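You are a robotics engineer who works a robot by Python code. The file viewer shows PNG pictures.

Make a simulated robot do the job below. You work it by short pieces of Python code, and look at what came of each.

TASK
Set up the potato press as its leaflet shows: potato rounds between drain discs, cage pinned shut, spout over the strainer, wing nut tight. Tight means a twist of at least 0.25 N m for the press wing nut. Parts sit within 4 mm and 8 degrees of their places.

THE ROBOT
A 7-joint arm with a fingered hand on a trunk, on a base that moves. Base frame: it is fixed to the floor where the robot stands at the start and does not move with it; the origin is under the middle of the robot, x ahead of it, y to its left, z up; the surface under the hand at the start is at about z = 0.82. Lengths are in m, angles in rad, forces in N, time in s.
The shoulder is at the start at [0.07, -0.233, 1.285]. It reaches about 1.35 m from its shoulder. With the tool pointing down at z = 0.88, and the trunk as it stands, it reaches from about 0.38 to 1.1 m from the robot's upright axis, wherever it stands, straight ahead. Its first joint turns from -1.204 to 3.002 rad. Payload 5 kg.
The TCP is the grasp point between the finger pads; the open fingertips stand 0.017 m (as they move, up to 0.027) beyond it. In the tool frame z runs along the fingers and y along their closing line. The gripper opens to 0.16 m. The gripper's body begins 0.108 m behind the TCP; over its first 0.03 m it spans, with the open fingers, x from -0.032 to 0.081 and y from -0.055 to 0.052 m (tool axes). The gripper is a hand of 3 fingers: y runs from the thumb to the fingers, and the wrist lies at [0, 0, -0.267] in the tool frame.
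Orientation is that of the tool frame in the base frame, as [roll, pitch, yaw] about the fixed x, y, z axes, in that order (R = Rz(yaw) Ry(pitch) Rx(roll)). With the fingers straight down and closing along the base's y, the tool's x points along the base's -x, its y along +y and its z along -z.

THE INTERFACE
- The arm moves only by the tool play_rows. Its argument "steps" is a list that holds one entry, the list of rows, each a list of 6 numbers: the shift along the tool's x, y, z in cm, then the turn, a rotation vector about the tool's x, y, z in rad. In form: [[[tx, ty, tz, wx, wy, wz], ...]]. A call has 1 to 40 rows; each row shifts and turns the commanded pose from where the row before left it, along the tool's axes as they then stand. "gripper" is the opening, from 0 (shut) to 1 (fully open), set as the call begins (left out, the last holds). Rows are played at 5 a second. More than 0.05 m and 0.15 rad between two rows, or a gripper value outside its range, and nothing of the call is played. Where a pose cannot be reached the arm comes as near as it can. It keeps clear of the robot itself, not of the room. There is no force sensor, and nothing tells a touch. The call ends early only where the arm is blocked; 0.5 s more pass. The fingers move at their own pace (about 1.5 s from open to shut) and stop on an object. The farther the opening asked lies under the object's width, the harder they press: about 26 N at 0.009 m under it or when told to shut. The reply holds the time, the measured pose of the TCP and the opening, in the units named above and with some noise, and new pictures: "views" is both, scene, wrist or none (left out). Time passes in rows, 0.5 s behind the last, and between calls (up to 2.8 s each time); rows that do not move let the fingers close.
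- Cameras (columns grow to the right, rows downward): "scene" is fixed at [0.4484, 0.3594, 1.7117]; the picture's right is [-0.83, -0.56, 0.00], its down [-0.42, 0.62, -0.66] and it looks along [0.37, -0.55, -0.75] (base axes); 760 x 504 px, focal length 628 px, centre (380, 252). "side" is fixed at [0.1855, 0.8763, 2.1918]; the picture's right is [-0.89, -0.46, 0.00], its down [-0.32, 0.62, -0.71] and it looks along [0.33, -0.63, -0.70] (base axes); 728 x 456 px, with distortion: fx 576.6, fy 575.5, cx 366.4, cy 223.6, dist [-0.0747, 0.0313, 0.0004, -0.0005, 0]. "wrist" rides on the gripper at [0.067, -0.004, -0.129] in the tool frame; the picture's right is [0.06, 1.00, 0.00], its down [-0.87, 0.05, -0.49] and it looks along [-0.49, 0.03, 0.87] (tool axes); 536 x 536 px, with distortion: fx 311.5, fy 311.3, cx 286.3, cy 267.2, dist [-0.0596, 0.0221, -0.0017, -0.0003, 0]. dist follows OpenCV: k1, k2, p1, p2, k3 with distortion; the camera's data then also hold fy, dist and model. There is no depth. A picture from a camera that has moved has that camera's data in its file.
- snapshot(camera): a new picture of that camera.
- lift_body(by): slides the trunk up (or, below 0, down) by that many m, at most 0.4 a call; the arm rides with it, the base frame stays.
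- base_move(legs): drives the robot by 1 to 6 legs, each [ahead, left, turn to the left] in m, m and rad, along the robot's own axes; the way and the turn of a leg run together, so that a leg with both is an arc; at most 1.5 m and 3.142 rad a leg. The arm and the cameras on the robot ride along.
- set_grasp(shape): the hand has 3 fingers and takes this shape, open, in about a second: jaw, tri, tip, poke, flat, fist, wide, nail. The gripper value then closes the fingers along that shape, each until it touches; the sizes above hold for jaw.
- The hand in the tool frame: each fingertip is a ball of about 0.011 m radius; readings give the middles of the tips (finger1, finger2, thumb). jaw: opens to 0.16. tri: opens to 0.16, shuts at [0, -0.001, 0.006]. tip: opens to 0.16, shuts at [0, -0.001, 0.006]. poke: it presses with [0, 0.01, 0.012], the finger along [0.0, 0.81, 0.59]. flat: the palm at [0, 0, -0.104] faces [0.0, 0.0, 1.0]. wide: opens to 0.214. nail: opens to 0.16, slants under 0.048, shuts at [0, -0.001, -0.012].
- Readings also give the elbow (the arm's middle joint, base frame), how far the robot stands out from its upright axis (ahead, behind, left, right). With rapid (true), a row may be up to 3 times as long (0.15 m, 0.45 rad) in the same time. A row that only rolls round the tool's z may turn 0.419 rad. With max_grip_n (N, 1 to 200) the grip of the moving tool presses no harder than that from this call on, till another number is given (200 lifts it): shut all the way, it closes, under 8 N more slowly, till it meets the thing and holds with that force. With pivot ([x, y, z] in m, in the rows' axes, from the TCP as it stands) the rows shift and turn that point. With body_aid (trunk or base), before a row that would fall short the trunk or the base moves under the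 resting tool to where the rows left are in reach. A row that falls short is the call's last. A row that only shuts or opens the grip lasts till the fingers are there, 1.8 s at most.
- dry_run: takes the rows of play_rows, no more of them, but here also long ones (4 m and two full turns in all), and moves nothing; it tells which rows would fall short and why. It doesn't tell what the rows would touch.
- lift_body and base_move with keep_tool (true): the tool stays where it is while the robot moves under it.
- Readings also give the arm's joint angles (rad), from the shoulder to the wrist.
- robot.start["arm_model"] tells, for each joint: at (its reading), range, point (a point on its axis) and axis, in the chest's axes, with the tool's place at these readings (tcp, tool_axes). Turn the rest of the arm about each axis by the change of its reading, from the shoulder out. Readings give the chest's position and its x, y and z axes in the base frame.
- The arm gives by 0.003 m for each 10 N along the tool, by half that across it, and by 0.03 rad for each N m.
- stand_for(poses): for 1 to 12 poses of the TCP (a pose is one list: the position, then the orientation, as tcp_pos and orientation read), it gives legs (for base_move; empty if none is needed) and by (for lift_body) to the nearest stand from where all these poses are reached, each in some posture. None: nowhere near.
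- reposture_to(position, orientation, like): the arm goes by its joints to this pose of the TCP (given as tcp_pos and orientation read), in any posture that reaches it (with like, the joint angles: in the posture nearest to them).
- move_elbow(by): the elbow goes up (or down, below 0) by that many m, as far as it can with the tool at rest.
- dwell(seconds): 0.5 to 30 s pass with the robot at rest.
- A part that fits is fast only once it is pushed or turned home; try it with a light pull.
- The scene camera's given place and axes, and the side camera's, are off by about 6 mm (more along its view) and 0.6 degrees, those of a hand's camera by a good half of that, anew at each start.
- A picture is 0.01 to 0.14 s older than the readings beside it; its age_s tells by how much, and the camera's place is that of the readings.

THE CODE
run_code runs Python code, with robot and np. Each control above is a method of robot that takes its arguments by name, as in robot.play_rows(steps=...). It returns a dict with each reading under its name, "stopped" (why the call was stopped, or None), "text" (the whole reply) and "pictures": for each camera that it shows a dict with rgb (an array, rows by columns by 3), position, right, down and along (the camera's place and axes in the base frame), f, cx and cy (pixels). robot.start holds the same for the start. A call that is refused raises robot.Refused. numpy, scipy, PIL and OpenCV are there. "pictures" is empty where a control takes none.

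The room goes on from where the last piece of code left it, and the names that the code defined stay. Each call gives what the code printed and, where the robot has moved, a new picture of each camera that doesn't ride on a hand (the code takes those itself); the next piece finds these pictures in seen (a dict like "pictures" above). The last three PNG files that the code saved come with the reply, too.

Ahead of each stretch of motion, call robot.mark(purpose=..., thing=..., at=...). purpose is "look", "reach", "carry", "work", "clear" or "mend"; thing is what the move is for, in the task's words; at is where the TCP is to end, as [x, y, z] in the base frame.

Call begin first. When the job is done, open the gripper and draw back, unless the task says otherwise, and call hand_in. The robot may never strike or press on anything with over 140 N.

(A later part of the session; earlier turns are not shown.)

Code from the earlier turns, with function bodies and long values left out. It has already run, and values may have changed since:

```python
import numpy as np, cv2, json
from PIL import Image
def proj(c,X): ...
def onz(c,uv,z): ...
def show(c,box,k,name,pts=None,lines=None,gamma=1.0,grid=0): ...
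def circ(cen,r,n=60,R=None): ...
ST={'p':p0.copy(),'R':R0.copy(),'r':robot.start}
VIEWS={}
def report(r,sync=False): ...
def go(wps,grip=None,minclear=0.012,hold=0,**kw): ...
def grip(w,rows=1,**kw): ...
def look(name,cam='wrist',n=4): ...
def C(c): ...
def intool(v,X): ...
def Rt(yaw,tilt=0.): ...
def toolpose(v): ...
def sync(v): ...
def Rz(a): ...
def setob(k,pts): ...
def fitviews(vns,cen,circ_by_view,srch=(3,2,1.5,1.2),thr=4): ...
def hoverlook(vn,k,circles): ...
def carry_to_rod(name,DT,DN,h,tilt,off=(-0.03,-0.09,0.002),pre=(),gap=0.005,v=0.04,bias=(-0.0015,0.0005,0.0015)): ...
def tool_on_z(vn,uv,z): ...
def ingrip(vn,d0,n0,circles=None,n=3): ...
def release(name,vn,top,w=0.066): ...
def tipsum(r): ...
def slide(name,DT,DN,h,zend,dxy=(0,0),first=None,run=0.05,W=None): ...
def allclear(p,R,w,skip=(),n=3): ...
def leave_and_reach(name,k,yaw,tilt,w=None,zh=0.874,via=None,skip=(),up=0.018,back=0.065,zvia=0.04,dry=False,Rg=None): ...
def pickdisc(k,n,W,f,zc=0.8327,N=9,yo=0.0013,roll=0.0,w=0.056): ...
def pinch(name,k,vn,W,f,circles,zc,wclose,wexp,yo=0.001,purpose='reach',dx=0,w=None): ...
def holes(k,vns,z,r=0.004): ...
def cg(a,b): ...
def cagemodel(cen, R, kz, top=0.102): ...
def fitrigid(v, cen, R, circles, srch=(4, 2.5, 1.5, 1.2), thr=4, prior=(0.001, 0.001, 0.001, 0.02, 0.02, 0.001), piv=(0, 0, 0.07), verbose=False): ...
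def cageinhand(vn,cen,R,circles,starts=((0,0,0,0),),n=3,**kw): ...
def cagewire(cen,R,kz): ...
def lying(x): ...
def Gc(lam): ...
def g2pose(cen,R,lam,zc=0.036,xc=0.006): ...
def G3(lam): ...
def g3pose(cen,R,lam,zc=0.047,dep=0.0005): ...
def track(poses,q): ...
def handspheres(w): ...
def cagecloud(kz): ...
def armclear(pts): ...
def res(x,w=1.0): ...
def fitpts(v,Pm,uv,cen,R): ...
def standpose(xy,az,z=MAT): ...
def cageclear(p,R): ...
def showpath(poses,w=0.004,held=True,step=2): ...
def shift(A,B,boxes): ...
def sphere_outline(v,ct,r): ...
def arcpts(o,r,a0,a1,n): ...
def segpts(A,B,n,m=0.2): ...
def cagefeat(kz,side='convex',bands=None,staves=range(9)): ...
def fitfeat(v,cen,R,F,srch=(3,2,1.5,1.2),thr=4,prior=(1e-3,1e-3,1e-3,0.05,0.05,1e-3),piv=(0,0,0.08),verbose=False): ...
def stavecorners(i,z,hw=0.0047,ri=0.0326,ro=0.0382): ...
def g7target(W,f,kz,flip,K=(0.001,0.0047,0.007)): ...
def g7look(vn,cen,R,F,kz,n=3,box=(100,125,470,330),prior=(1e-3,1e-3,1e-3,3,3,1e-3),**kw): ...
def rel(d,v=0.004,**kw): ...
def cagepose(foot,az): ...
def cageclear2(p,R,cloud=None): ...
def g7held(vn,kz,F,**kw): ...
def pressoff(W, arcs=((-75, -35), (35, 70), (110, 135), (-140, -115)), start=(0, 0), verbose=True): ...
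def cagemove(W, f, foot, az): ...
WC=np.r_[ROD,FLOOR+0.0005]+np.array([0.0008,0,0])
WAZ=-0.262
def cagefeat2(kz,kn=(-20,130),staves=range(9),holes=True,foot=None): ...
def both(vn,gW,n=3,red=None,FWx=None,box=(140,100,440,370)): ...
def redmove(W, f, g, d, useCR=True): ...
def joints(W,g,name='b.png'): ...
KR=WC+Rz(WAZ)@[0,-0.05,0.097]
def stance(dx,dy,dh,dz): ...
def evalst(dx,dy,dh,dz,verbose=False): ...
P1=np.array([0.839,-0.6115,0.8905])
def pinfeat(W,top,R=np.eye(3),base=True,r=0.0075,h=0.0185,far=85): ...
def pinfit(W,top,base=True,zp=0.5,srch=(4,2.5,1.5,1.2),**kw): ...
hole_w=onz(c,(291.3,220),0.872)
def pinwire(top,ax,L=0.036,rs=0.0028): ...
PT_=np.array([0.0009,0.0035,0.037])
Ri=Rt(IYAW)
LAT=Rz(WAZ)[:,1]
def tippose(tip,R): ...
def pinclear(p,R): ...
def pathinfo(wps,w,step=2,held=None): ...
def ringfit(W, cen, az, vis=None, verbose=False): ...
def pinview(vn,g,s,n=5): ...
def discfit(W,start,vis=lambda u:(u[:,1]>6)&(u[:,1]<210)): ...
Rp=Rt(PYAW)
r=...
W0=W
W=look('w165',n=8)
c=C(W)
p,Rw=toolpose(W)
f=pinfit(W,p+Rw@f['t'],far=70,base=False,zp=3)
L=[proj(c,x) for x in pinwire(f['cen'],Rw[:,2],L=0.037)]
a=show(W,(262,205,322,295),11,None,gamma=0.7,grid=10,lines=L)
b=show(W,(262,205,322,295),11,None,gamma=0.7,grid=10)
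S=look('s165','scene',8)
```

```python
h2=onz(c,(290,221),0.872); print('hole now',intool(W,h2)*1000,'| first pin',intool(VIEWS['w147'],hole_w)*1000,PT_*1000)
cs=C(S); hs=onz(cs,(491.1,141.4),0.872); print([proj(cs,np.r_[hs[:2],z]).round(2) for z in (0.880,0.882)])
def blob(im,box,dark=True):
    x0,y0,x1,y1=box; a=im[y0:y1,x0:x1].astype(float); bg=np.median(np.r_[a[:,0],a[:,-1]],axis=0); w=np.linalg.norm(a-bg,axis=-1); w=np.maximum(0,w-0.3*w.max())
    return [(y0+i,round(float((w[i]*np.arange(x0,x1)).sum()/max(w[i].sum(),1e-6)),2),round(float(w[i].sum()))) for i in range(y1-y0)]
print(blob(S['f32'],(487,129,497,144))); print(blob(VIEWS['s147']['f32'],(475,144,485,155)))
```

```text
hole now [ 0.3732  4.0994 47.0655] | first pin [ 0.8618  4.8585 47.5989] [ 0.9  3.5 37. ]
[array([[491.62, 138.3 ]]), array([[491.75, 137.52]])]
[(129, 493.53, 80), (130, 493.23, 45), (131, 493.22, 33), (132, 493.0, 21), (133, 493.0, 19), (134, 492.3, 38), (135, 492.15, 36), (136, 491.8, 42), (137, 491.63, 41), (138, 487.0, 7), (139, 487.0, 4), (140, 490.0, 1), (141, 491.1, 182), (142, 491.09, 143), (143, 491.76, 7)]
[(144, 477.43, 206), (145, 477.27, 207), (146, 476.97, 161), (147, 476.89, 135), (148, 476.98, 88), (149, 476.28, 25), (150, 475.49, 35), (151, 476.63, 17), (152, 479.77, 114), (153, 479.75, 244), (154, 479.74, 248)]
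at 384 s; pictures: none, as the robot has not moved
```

```python
PT_=np.array([0.0003,0.0039,0.038]); PH_=f['t'].copy(); WPIN=W; setob('pin1',None)
sync(W)
hov=KR+[0,0,0.0055]+Ri[:,1]*0.007
wps=[(*tippose([0.825,-0.575,0.905],Rp),0.03,0.02),(*tippose([0.735,-0.25,0.975],Rt(1.42)),0.048,0.08),(*tippose(hov-LAT*0.035+[0,0,0.003],Ri),0.04,0.025),(*tippose(hov,Ri),0.014,0)]
pathinfo(wps,0.002,3,pinclear)
go(wps)
W=look('w166',n=6); c=C(W); p,Rw=toolpose(W); print(shift(WPIN,W,[(278,262,308,290)]),'tip',p+Rw@PT_)
L=[proj(c,x) for x in cagewire(WC,Rz(WAZ),0.080)+cagewire(WC,Rz(WAZ+np.pi),0.097) if len(x)>2 and x[:,2].min()>1.008]+[proj(c,circ(KR,0.0034))]+[proj(c,x) for x in pinwire(p+Rw@PH_,Rw@(PT_-PH_),L=0.037)[3:]]
show(W,(190,170,400,400),4.5,'a.png',gamma=0.7,grid=20,lines=L); show(W,(245,190,335,300),9,'b.png',gamma=0.6,grid=10)
```

```text
0 [ 0.841 -0.603  0.924] [ 2.6   0.51 -2.54  1.47 -1.39  0.88 -1.1 ] 0.0 sh 0.117 hd 0.188 [(52.7, 'holder')] (11.0, 'holder')
3 [ 0.814 -0.522  0.954] [ 2.66  0.49 -2.44  1.57 -1.42  0.9  -0.95] 0.0 sh 0.092 hd 0.182 [(87.2, 'holder')] (53.7, 'holder')
6 [ 0.778 -0.39   0.983] [ 2.69  0.43 -2.26  1.69 -1.41  0.94 -0.67] 0.0 sh 0.069 hd 0.171 [(133.3, 'block')] (110.5, 'block')
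9 [ 0.743 -0.259  1.011] [ 2.7   0.34 -2.09  1.73 -1.4   1.01 -0.42] 0.0 sh 0.047 hd 0.152 [(173.3, 'block')] (161.3, 'block')
12 [ 0.724 -0.146  1.037] [ 2.7   0.22 -1.96  1.68 -1.4   1.07 -0.23] 0.0 sh 0.029 hd 0.125 [(101.7, 'rcage')] (121.6, 'rcage')
15 [ 0.711 -0.057  1.058] [ 2.71  0.1  -1.89  1.58 -1.42  1.12 -0.12] 0.0 sh 0.024 hd 0.095 [(49.6, 'rcage')] (34.9, 'rcage')
18 [ 0.716 -0.016  1.058] [ 2.7   0.03 -1.88  1.52 -1.42  1.14 -0.1 ] 0.0 sh 0.023 hd 0.078 [(31.6, 'rod')] (3.0, 'rcage')
19 [ 0.718 -0.011  1.058] [ 2.7   0.02 -1.88  1.51 -1.42  1.14 -0.1 ] 0.0 sh 0.023 hd 0.075 [(26.8, 'rod')] (2.5, 'rcage')
(np.float64(0.024), np.float64(0.024), array([ 2.71,  0.  , -1.88,  1.49, -1.43,  1.15, -0.12]), np.float64(0.0))
every row is in reach
fingertips at the last pose, as now bent (base frame): [[0.704, -0.024, 1.068], [0.712, 0.005, 1.069], [0.731, -0.016, 1.07]]
20 rows; clear (np.float64(0.024), np.float64(0.024), array([ 2.71,  0.  , -1.88,  1.49, -1.43,  1.15, -0.12]), np.float64(0.0))
t 389.0 tcp [ 0.7162 -0.0108  1.055 ] err mm [-1.3  0.2 -3. ] rot [0. 6. 6.] w 0.0017 stop None
   q [2.766, 0.002, -1.974, 1.543, -1.244, 1.208, -0.016] elb [0.3872, -0.3374, 1.3726] chest z 0.8548 shelf 0.032 tips [[0.0146, 0.009, -0.0118], [-0.0147, 0.0088, -0.0131], [0.0001, -0.0142, -0.0138]]
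[(-0.3, -2.29, 0.85)] tip [ 0.7114 -0.0094  1.0179]
at 389 s; pictures: scene, side, a.png, b.png
```

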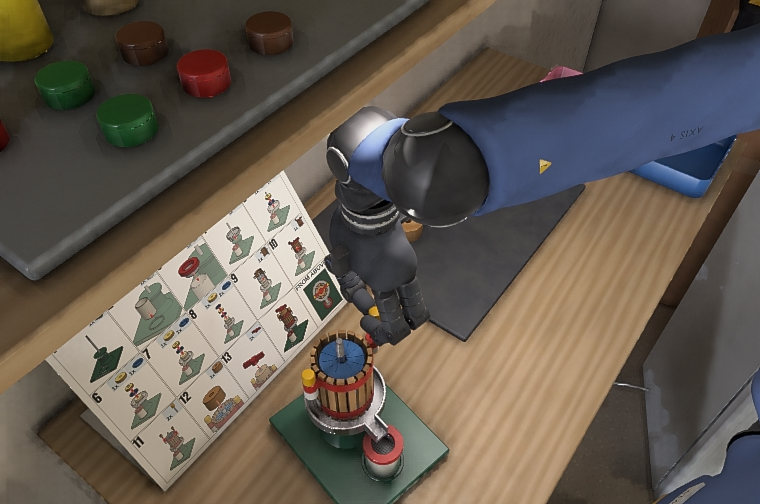

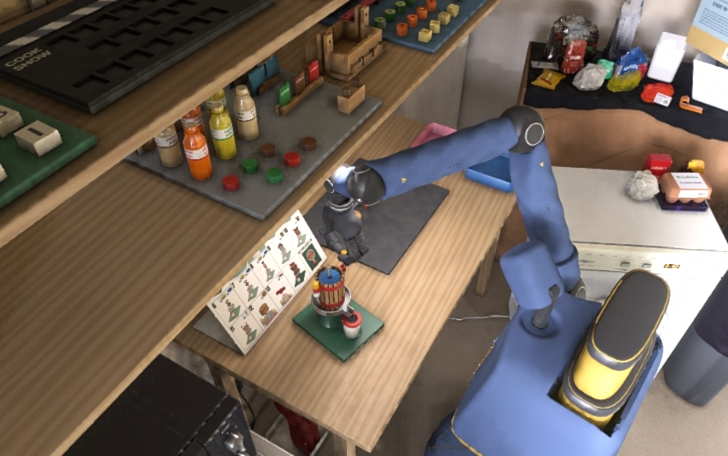

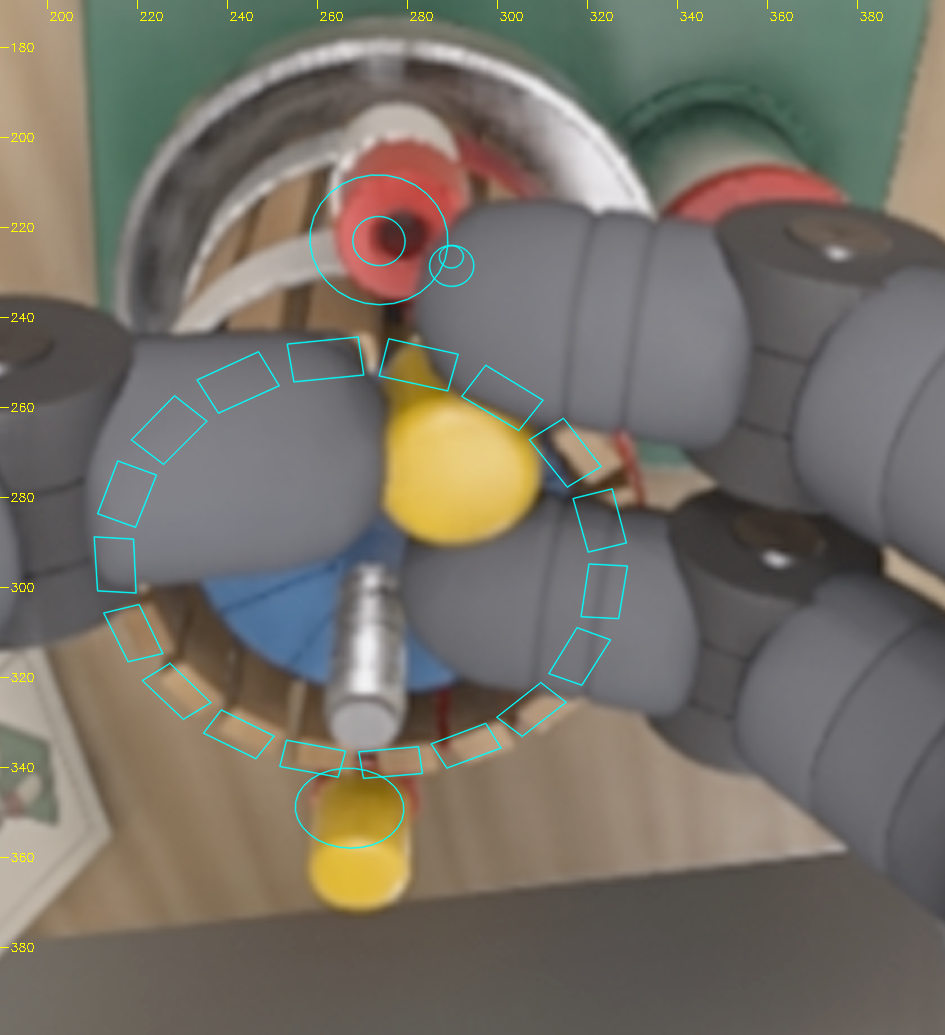

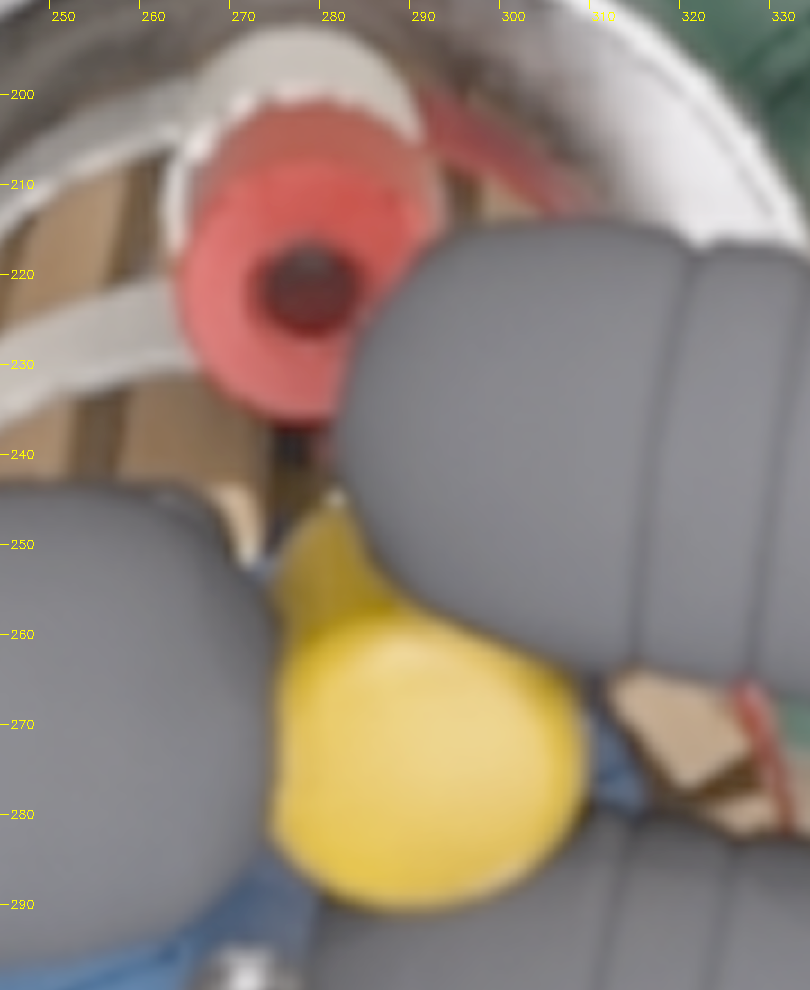

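```python
W=look('w167',n=6); c=C(W)
H=onz(c,(278.6,221.7),1.0145); print(H, intool(W,H)*1000, PT_*1000)
a=show(W,(252,180,332,295),9,None,gamma=0.7,grid=10)
Image.fromarray(a).save('a.png')
Image.fromarray(W['rgb']).save('b.png')
```

```text
[ 0.7175 -0.0124  1.0145] [ 1.6845 -2.737  41.3271] [ 0.3  3.9 38. ]
at 389 s; pictures: a.png, b.png
```

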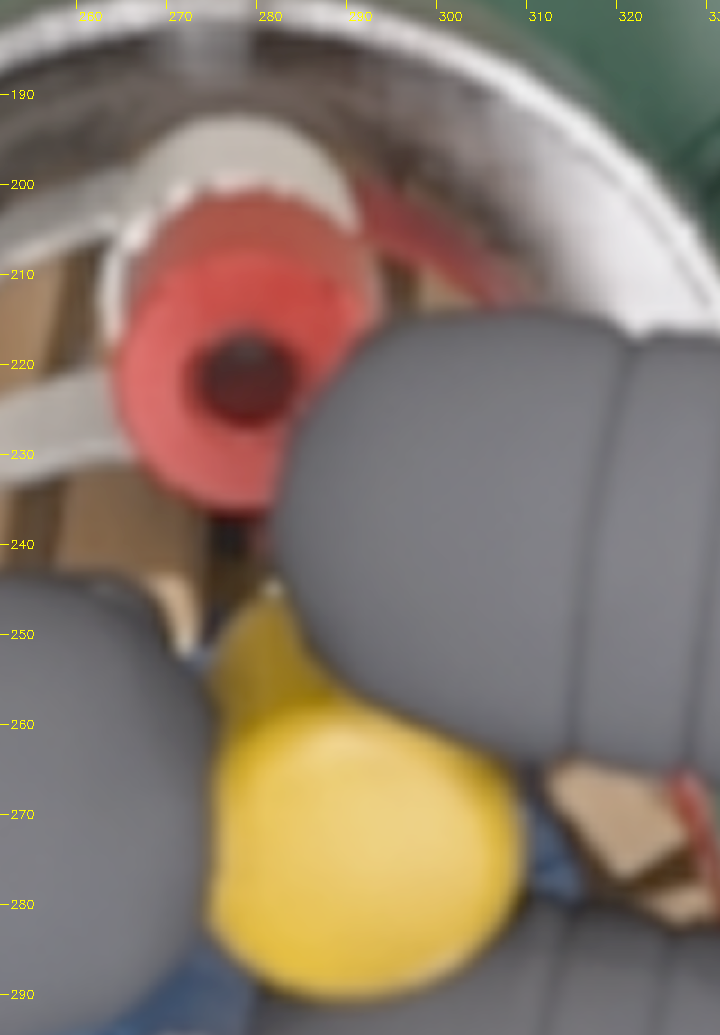

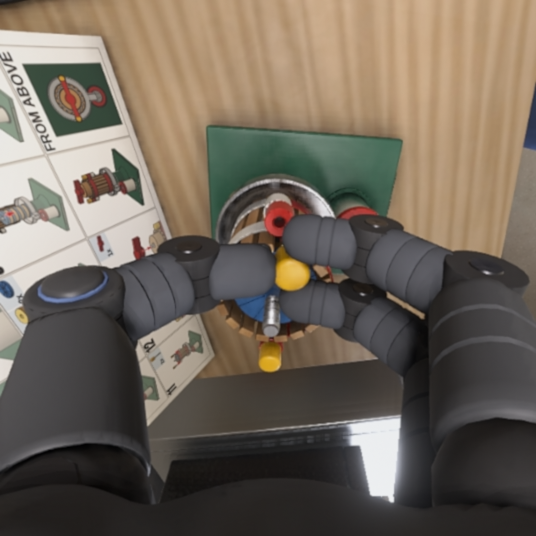

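```python
robot.mark(purpose='work',thing='second yellow pin',at=[0.7204,-0.0121,1.021])
rel([0.0014,-0.0068,0.001],v=0.004)
W=look('w168',n=6); c=C(W); p,Rw=toolpose(W)
print(intool(W,H)*1000, proj(c,H), proj(c,p+Rw@PT_), shift(WPIN,W,[(278,262,308,290)]))
L=[proj(c,circ(H,0.0034)),proj(c,circ(H,0.009))]+[proj(c,x) for x in pinwire(p+Rw@PH_,Rw@(PT_-PH_),L=0.037)]
a=show(W,(262,185,322,295),9,None,gamma=0.7,grid=10,lines=L); b=show(W,(262,185,322,295),9,None,gamma=0.7,grid=10)
Image.fromarray(np.hstack([a,b])).save('a.png')
```

```text
2 rows; clear (np.float64(0.027), np.float64(0.018), array([ 2.76,  0.  , -1.99,  1.53, -1.24,  1.21, -0.02]), np.float64(0.0))
t 389.7 tcp [ 0.7235 -0.0158  1.0549] err mm [-0.2 -1.7 -2.1] rot [0. 6. 6.] w 0.0017 stop None
   q [2.765, -0.002, -1.988, 1.534, -1.243, 1.21, -0.028] elb [0.389, -0.333, 1.3711] chest z 0.8548 shelf 0.029 tips [[0.0146, 0.009, -0.0118], [-0.0147, 0.0088, -0.0131], [0.0001, -0.0142, -0.0138]]
[-0.0929  6.5875 39.8616] [[294.3178 226.4347]] [[289.8092 226.7238]] [(-0.1, -2.37, 0.86)]
at 390 s; pictures: scene, side, a.png
```

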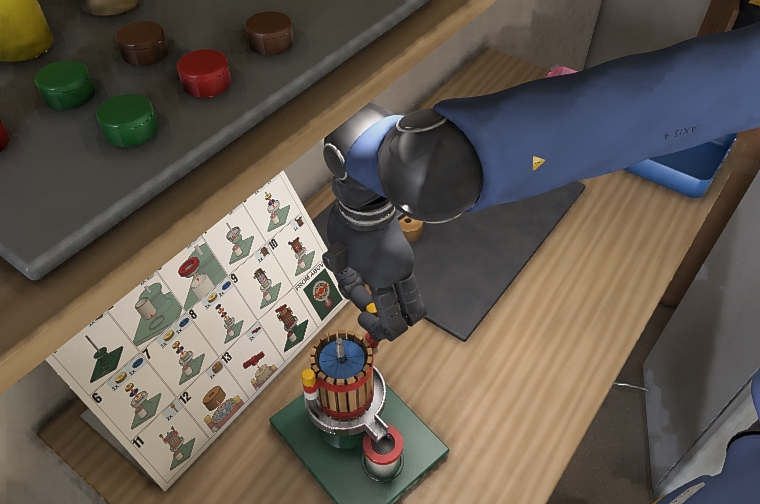

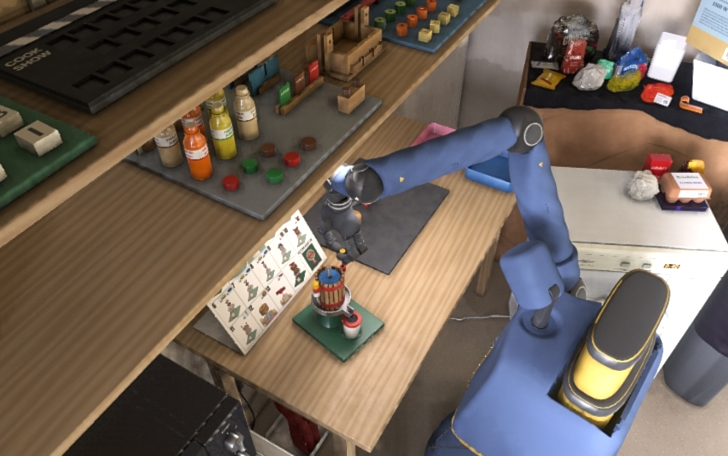

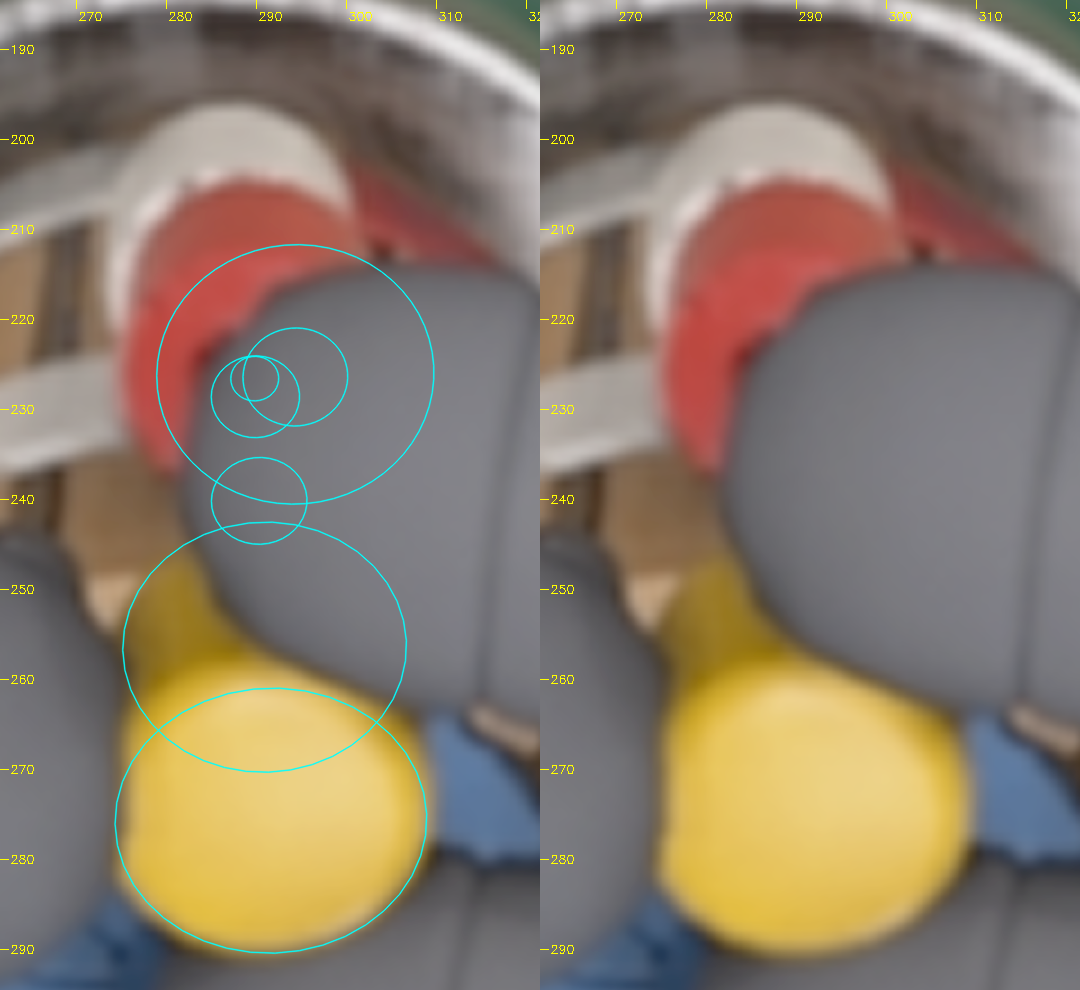

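```python
W0=W
rel([-0.0002,0,0.008],v=0.003)
W=look('w169',n=6); c=C(W); p,Rw=toolpose(W)
print(proj(c,p+Rw@PT_), shift(W0,W,[(278,262,308,290)]))
a=show(W0,(262,185,322,295),9,None,gamma=0.7,grid=10); b=show(W,(262,185,322,295),9,None,gamma=0.7,grid=10)
Image.fromarray(np.hstack([a,b])).save('a.png')
```

```text
3 rows; clear (np.float64(0.029), np.float64(0.02), array([ 2.75,  0.01, -1.97,  1.55, -1.24,  1.19,  0.  ]), np.float64(0.0))
t 390.7 tcp [ 0.7237 -0.015   1.0472] err mm [-0.1 -1.1 -1.8] rot [-0.  4.  6.] w 0.0017 stop None
   q [2.751, 0.005, -1.974, 1.546, -1.239, 1.189, -0.01] elb [0.3945, -0.3393, 1.3684] chest z 0.8548 shelf 0.034 tips [[0.0146, 0.009, -0.0118], [-0.0147, 0.0088, -0.0131], [0.0001, -0.0142, -0.0138]]
[[289.8092 226.7238]] [(0.01, 0.01, 0.99)]
at 391 s; pictures: scene, side, a.png
```

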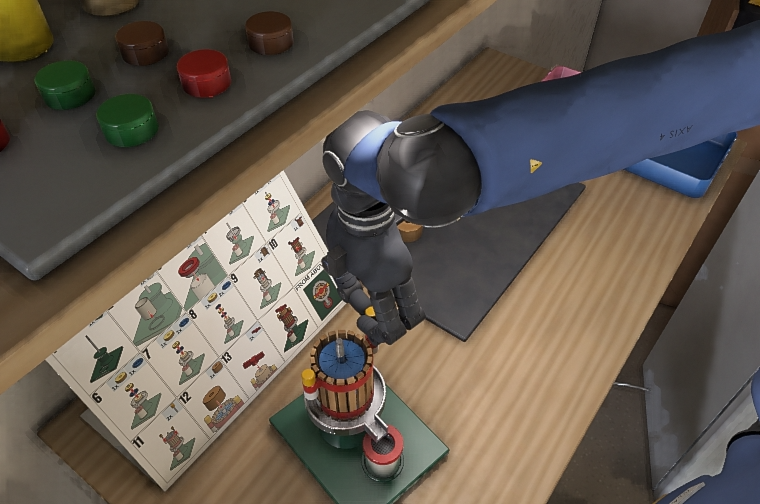

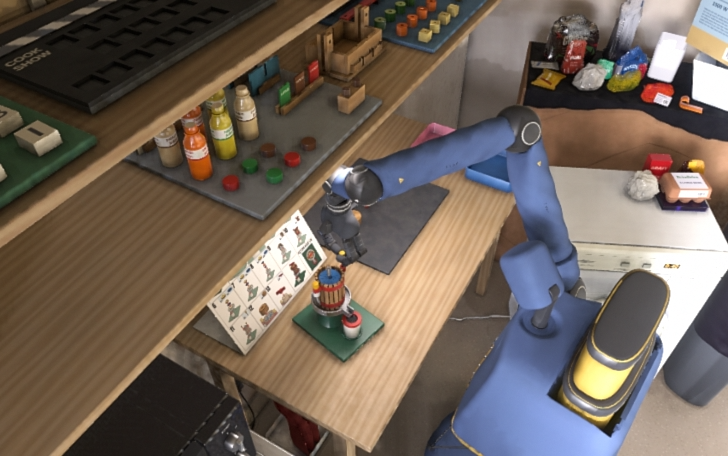

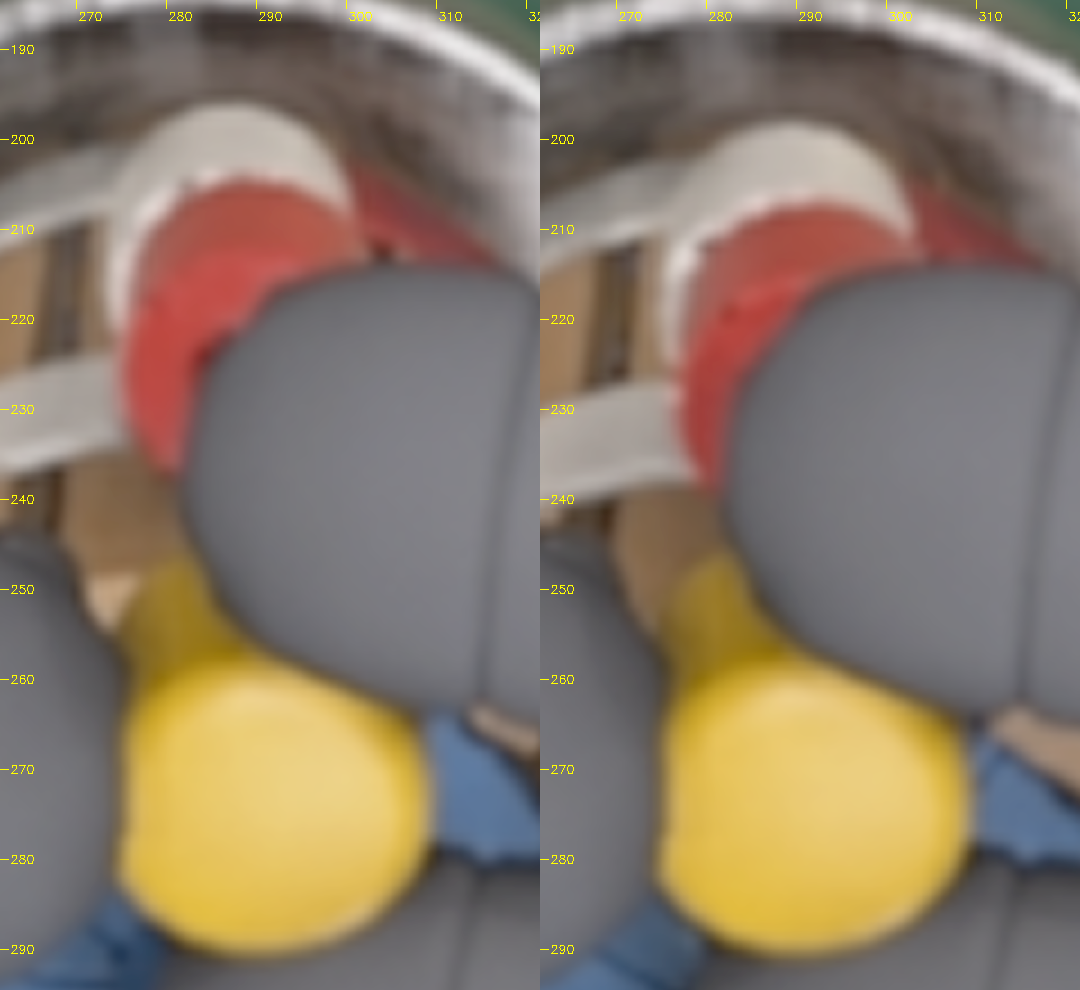

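```python
W0=W
rel([0,0,0.016],v=0.004)
W=look('w170',n=6); c=C(W); p,Rw=toolpose(W)
print(shift(W0,W,[(278,262,308,290)]))
a=show(W0,(262,185,322,295),9,None,gamma=0.7,grid=10); b=show(W,(262,185,322,295),9,None,gamma=0.7,grid=10)
Image.fromarray(np.hstack([a,b])).save('a.png')
```

```text
4 rows; clear (np.float64(0.036), np.float64(0.027), array([ 2.72,  0.02, -1.95,  1.57, -1.23,  1.15,  0.03]), np.float64(0.0))
t 391.8 tcp [ 0.7239 -0.0141  1.0321] err mm [ 0.1 -0.2 -0.9] rot [0. 6. 6.] w 0.0017 stop None
   q [2.723, 0.017, -1.948, 1.574, -1.23, 1.152, 0.028] elb [0.409, -0.3466, 1.3632] chest z 0.8549 shelf 0.045 tips [[0.0146, 0.009, -0.0118], [-0.0147, 0.0088, -0.0131], [0.0001, -0.0142, -0.0138]]
[(-0.03, -0.01, 0.99)]
at 392 s; pictures: scene, side, a.png
```

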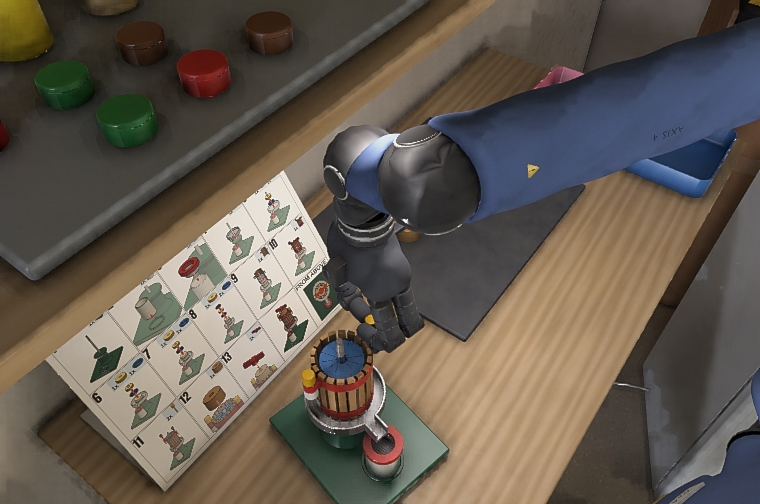

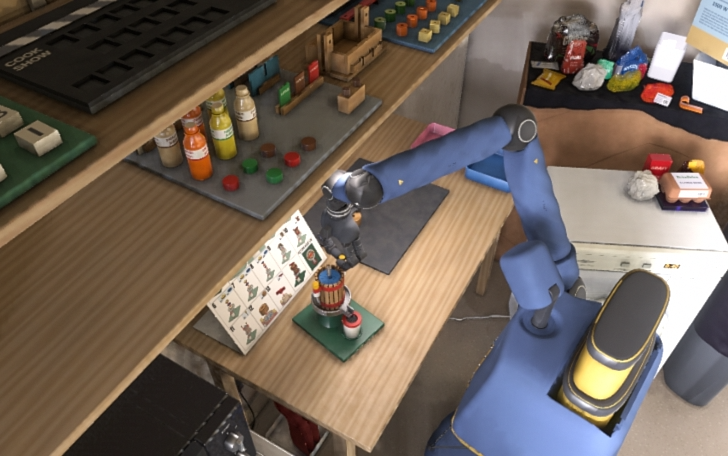

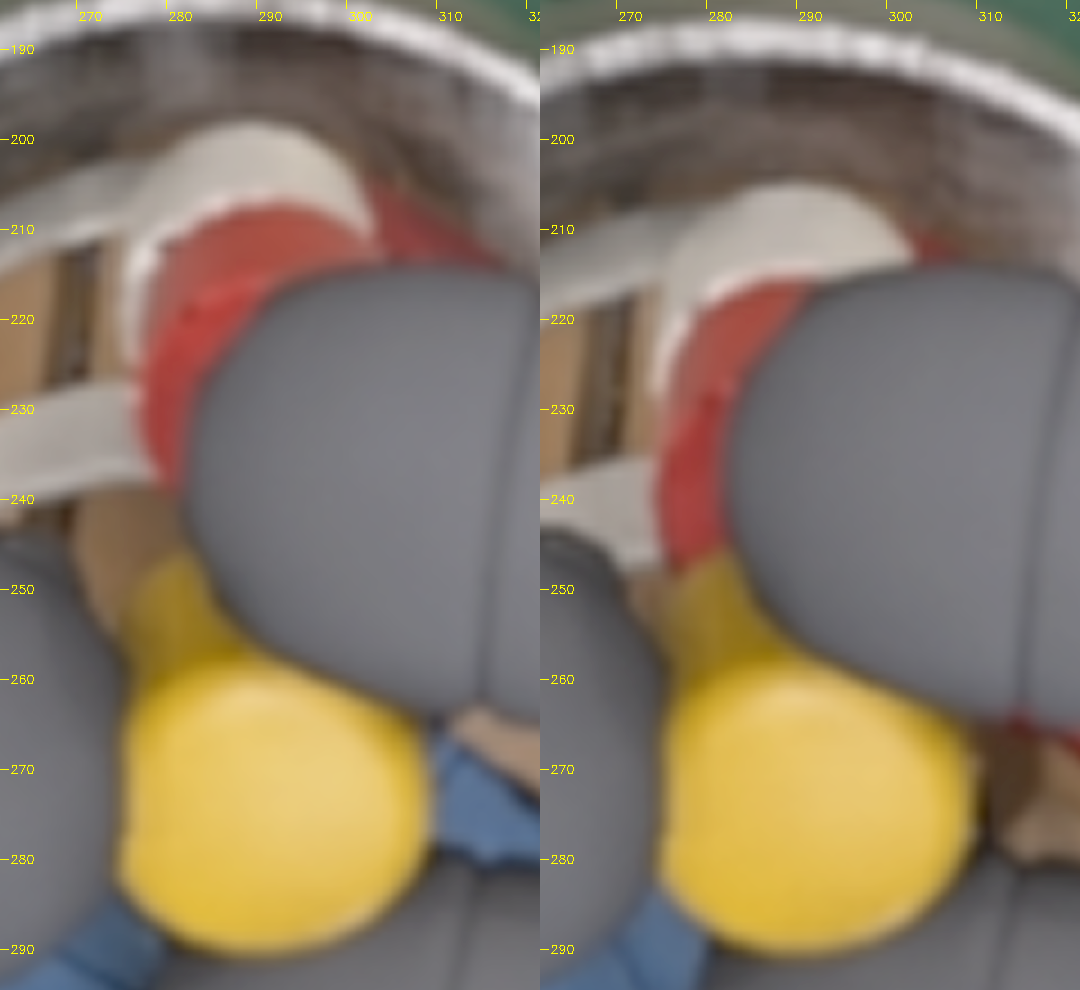

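```python
W0=W
rel([0,0,0.0115],v=0.004)
W=look('w171',n=6); c=C(W); p,Rw=toolpose(W)
print(shift(W0,W,[(278,262,308,290)]))
a=show(W0,(262,185,322,295),9,None,gamma=0.7,grid=10); b=show(W,(262,185,322,295),9,None,gamma=0.7,grid=10)
Image.fromarray(np.hstack([a,b])).save('a.png')
```

```text
3 rows; clear (np.float64(0.047), np.float64(0.038), array([ 2.7 ,  0.03, -1.93,  1.6 , -1.22,  1.12,  0.06]), np.float64(0.0))
t 392.8 tcp [ 0.7238 -0.0133  1.0186] err mm [ 0.   0.6 -2.9] rot [-0.  4.  6.] w 0.0017 stop None
   q [2.702, 0.031, -1.927, 1.602, -1.222, 1.121, 0.059] elb [0.4136, -0.3552, 1.3597] chest z 0.8548 shelf 0.055 tips [[0.0146, 0.009, -0.0118], [-0.0147, 0.0088, -0.0131], [0.0001, -0.0142, -0.0138]]
[(-0.0, -0.13, 0.99)]
at 393 s; pictures: scene, side, a.png
```

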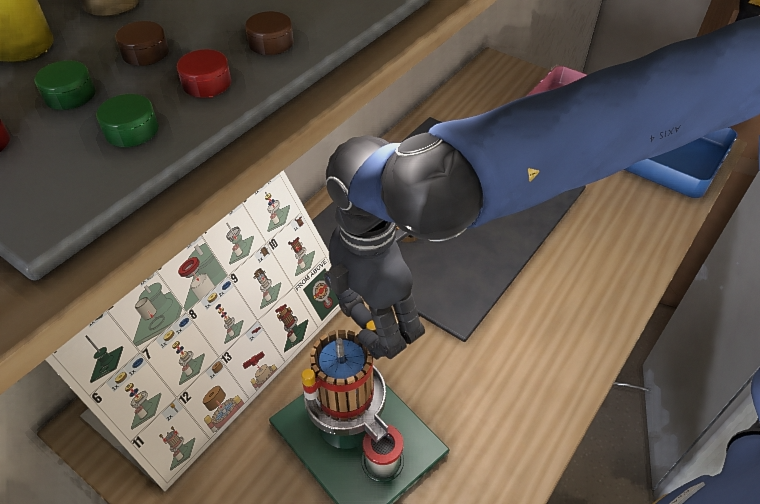

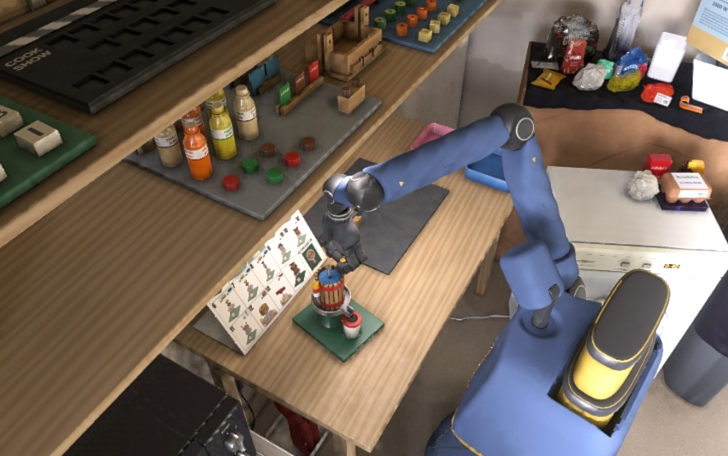

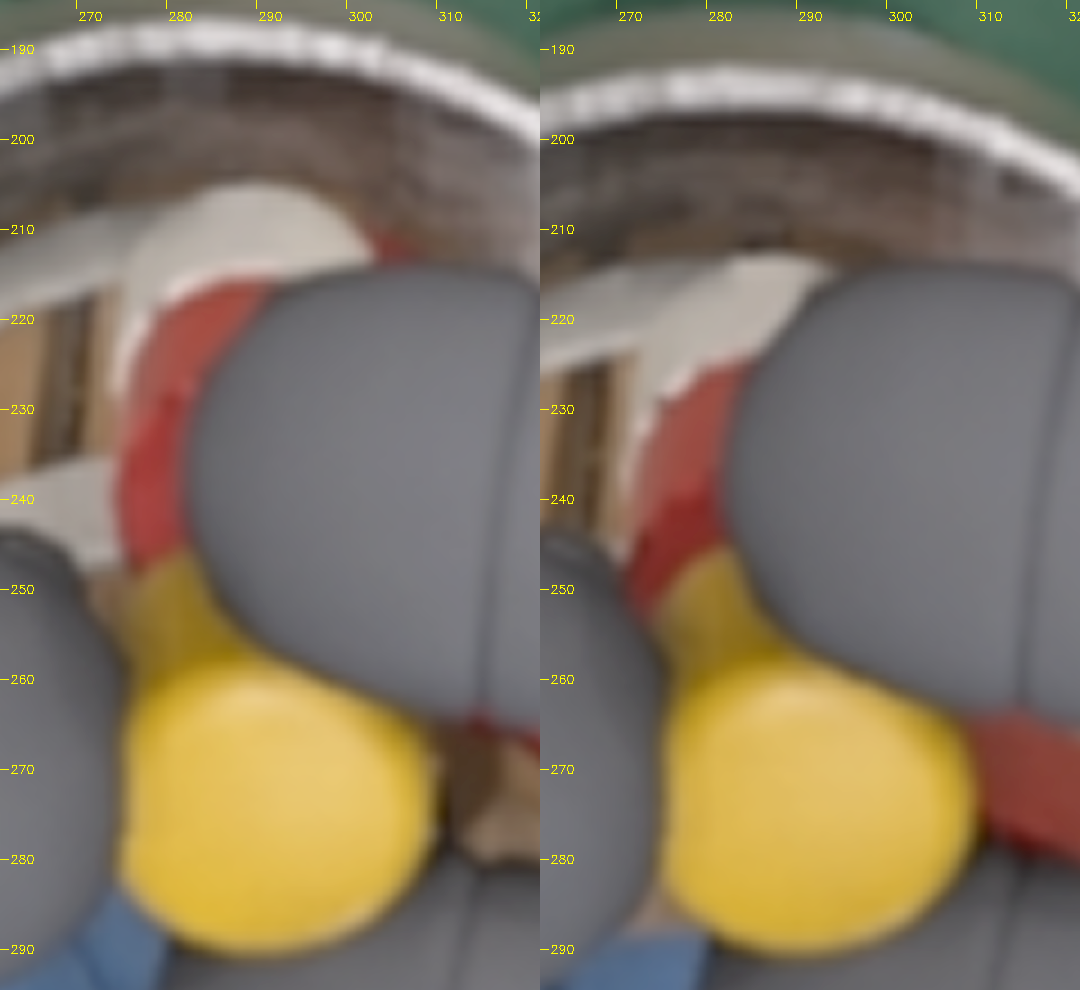

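```python
W0=W
grip(0.02,1,max_grip_n=20)
W=look('w172',n=6); c=C(W); p,Rw=toolpose(W)
print(shift(W0,W,[(278,262,308,290)]))
a=show(W0,(252,185,332,305),7,None,gamma=0.7,grid=10); b=show(W,(252,185,332,305),7,None,gamma=0.7,grid=10)
Image.fromarray(np.hstack([a,b])).save('a.png')
```

```text
t 393.8 tcp [ 0.7237 -0.0134  1.0187] err mm [-0.1  0.5 -2.8] rot [-0.  4.  6.] w 0.0186 stop None
   q [2.702, 0.031, -1.927, 1.602, -1.222, 1.121, 0.059] elb [0.4136, -0.3552, 1.3597] chest z 0.8548 shelf 0.055 tips [[0.0144, 0.021, -0.0117], [-0.0147, 0.0204, -0.0114], [0.0005, -0.022, -0.0127]]
[(-0.59, -7.53, 0.96)]
at 394 s; pictures: scene, side, a.png
```

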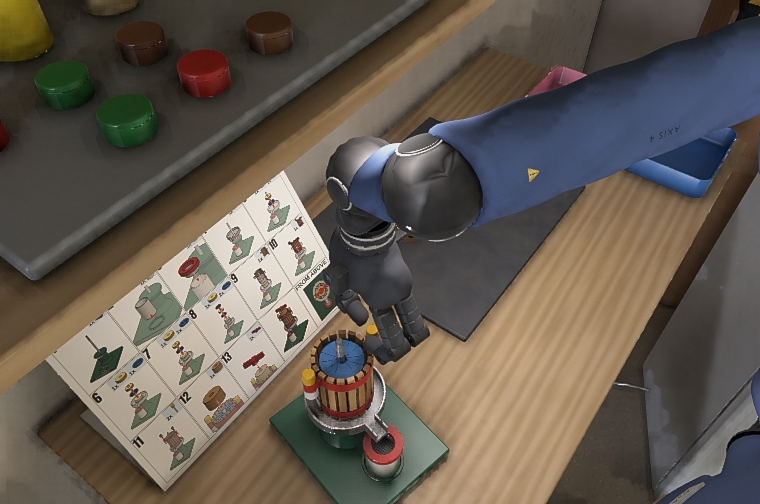

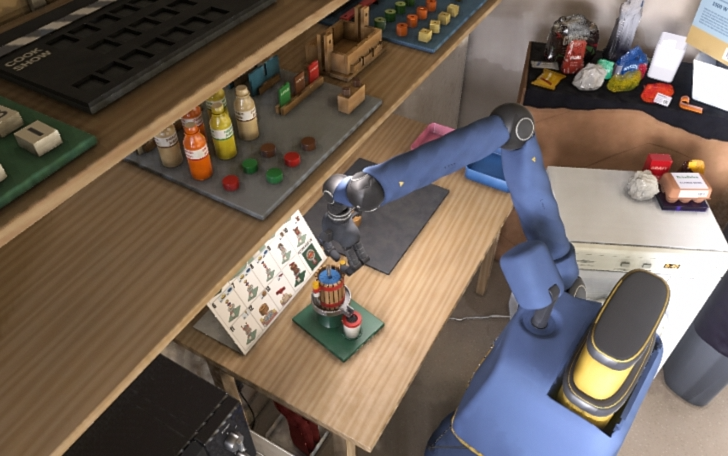

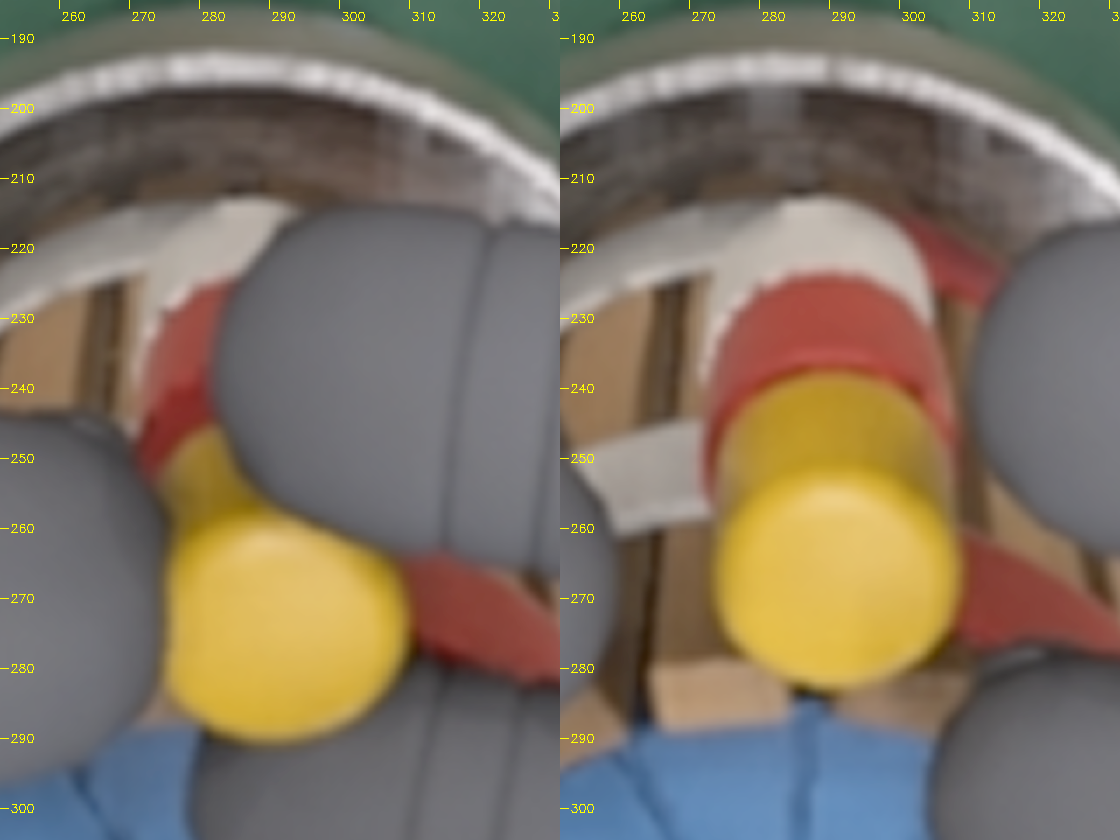

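```python
W0=W; p,Rw=toolpose(W0); c=C(W0)
HT=onz(c,(290.3,267.3),1.0325); print(HT,intool(W0,HT)*1000)
robot.mark(purpose='work',thing='second yellow pin',at=list(ST['p']+ST['R']@np.array([0,0.025,-0.0065])))
p0=ST['p'].copy(); R0=ST['R'].copy(); dy=R0@np.array([-0.0005,0.025,0])
go([(p0+[0,0,0.019],R0,0.012,0.004),(p0+dy+[0,0,0.019],R0,0.012,0.004),(p0+dy+[0,0,0.0065],R0,0.005,0)])
W=look('w173',n=6)
a=show(W0,(202,185,332,305),5,None,gamma=0.7,grid=10); b=show(W,(202,185,332,305),5,None,gamma=0.7,grid=10)
Image.fromarray(np.hstack([a,b])).save('a.png')
```

```text
[ 0.7172 -0.0139  1.0325] [  2.379    3.4609 -13.713 ]
7 rows; clear (np.float64(0.039), np.float64(0.035), array([ 2.72,  0.05, -1.88,  1.63, -1.23,  1.13,  0.1 ]), np.float64(0.0))
t 395.7 tcp [ 0.7007 -0.0079  1.027 ] err mm [ 0.9 -0.9 -1. ] rot [1. 3. 5.] w 0.0194 stop None
   q [2.724, 0.042, -1.902, 1.628, -1.215, 1.134, 0.094] elb [0.3997, -0.3609, 1.3641] chest z 0.8551 shelf 0.059 tips [[0.0144, 0.021, -0.0117], [-0.0147, 0.0204, -0.0114], [-0.0001, -0.0213, -0.0137]]
at 396 s; pictures: scene, side, a.png
```

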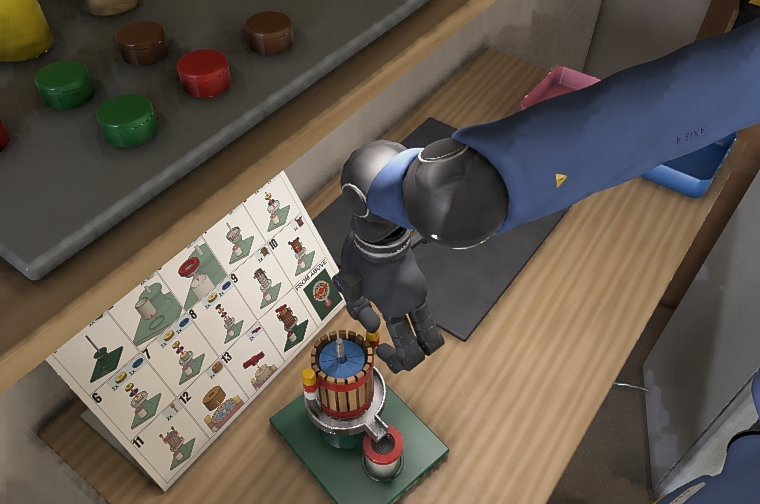

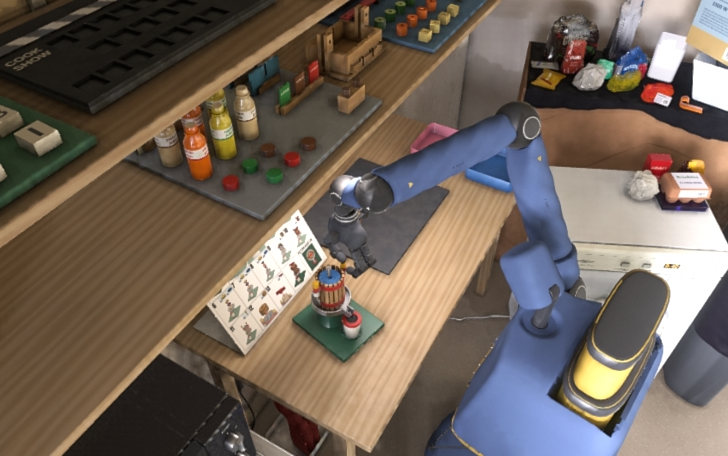

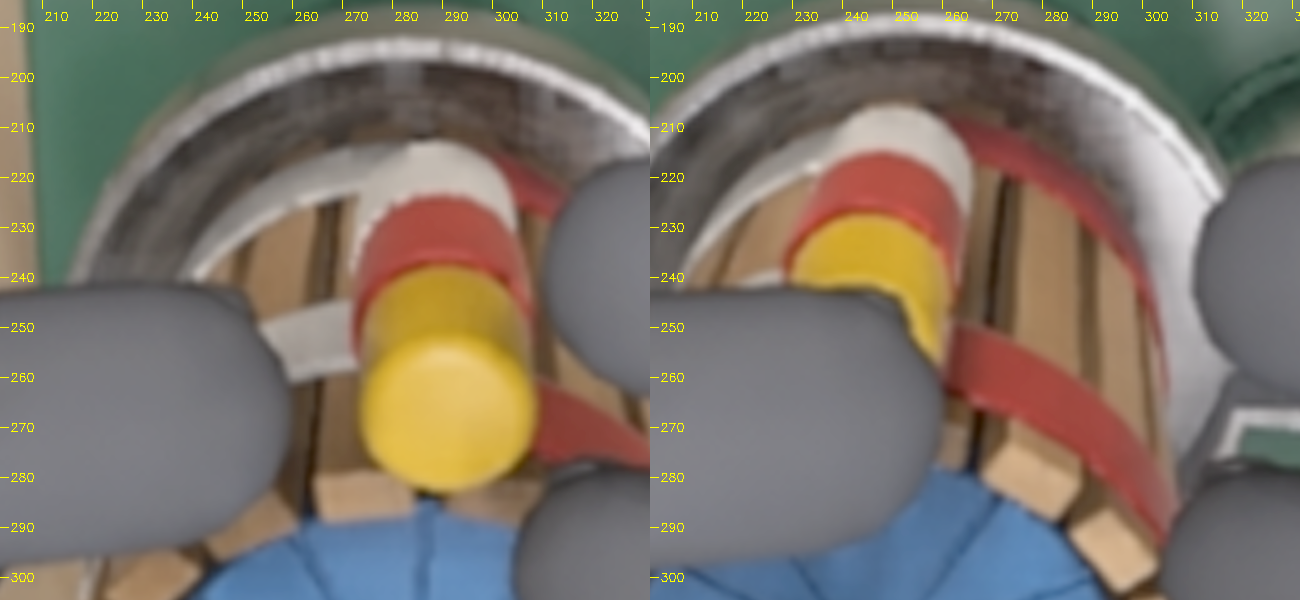

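```python
S=look('s174','scene',n=8)
show(S,(130,330,300,490),6,'a.png')
show(S,(280,250,470,500),4,'b.png')
print([k for k in VIEWS])
```

```text
['w1', 's1', 'd1', 'w2', 's0', 'd0', 'w0', 'w3', 'w4', 'w5', 'w6', 's6', 'w7', 's7', 'w8', 'w9', 's9', 'w10', 'w11', 'w12', 's12', 'w13', 'w14', 'w15', 'w16', 'w17', 's17', 'w18', 'w19', 's19', 'w20', 'w21', 's21', 'w22', 'w23', 'w24', 'w25', 's25', 'w26', 's26', 'w27', 's27', 'w28', 's28', 'w29', 'w30', 'w31', 's31', 'w32', 'w33', 'w34', 'w35', 'w36', 'w37', 's37', 'w38', 'w39', 'w40', 'w41', 'w42', 'w43', 's43', 'd43', 'w44', 'w45', 'w46', 'w47', 's47', 'd47', 'w48', 'w49', 'w50', 'w51', 's51', 'd51', 'w52', 's52', 'w53', 'w54', 'w55', 'w56', 'w57', 'w58', 'w59', 's59', 'w60', 's60', 'w61', 'w62', 'w63', 'w64', 'w65', 'w66', 's66', 'w67', 's67', 'w68', 'w69', 'w70', 'w71', 'w72', 'w73', 's73', 'w74', 'w75', 'w76', 'w77', 'w78', 'w79', 's79', 'w80', 'w81', 'w82', 'w83', 'w84', 'w85', 'w86', 's86', 'w87', 'w88', 'w89', 'w90', 'w91', 'w92', 's92', 'd92', 'w93', 'w94', 'w95', 's95', 'w96', 'w97', 'w98', 'w99', 's99', 'w100', 's100', 'w101', 'w102', 'w103', 'w104', 'w105', 's105', 'd105', 'w106', 'w107', 'w108', 'w109', 'w110', 'w111', 'w112', 's113', 'w114', 's114', 'w115', 'w116', 'w117', 'w118', 'w119', 'w120', 'w121', 'w122', 'w123', 'w124', 'w125', 'w126', 'w127', 'w128', 'w129', 'w130', 'w131', 'w132', 'w133', 'w134', 'w135', 'w136', 'w137', 'w138', 'w139', 'w140', 'w141', 'w142', 's143', 'w144', 'w145', 'w146', 'w147', 's147', 'w148', 'w149', 'w150', 'w151', 'w152', 'w153', 'w154', 'w155', 'w156', 's156', 'd156', 'w157', 'w158', 's158', 'w159', 'w160', 'w161', 'w162', 'w163', 'w164', 'w165', 's165', 'w166', 'w167', 'w168', 'w169', 'w170', 'w171', 'w172', 'w173', 's174']
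at 396 s; pictures: a.png, b.png
```

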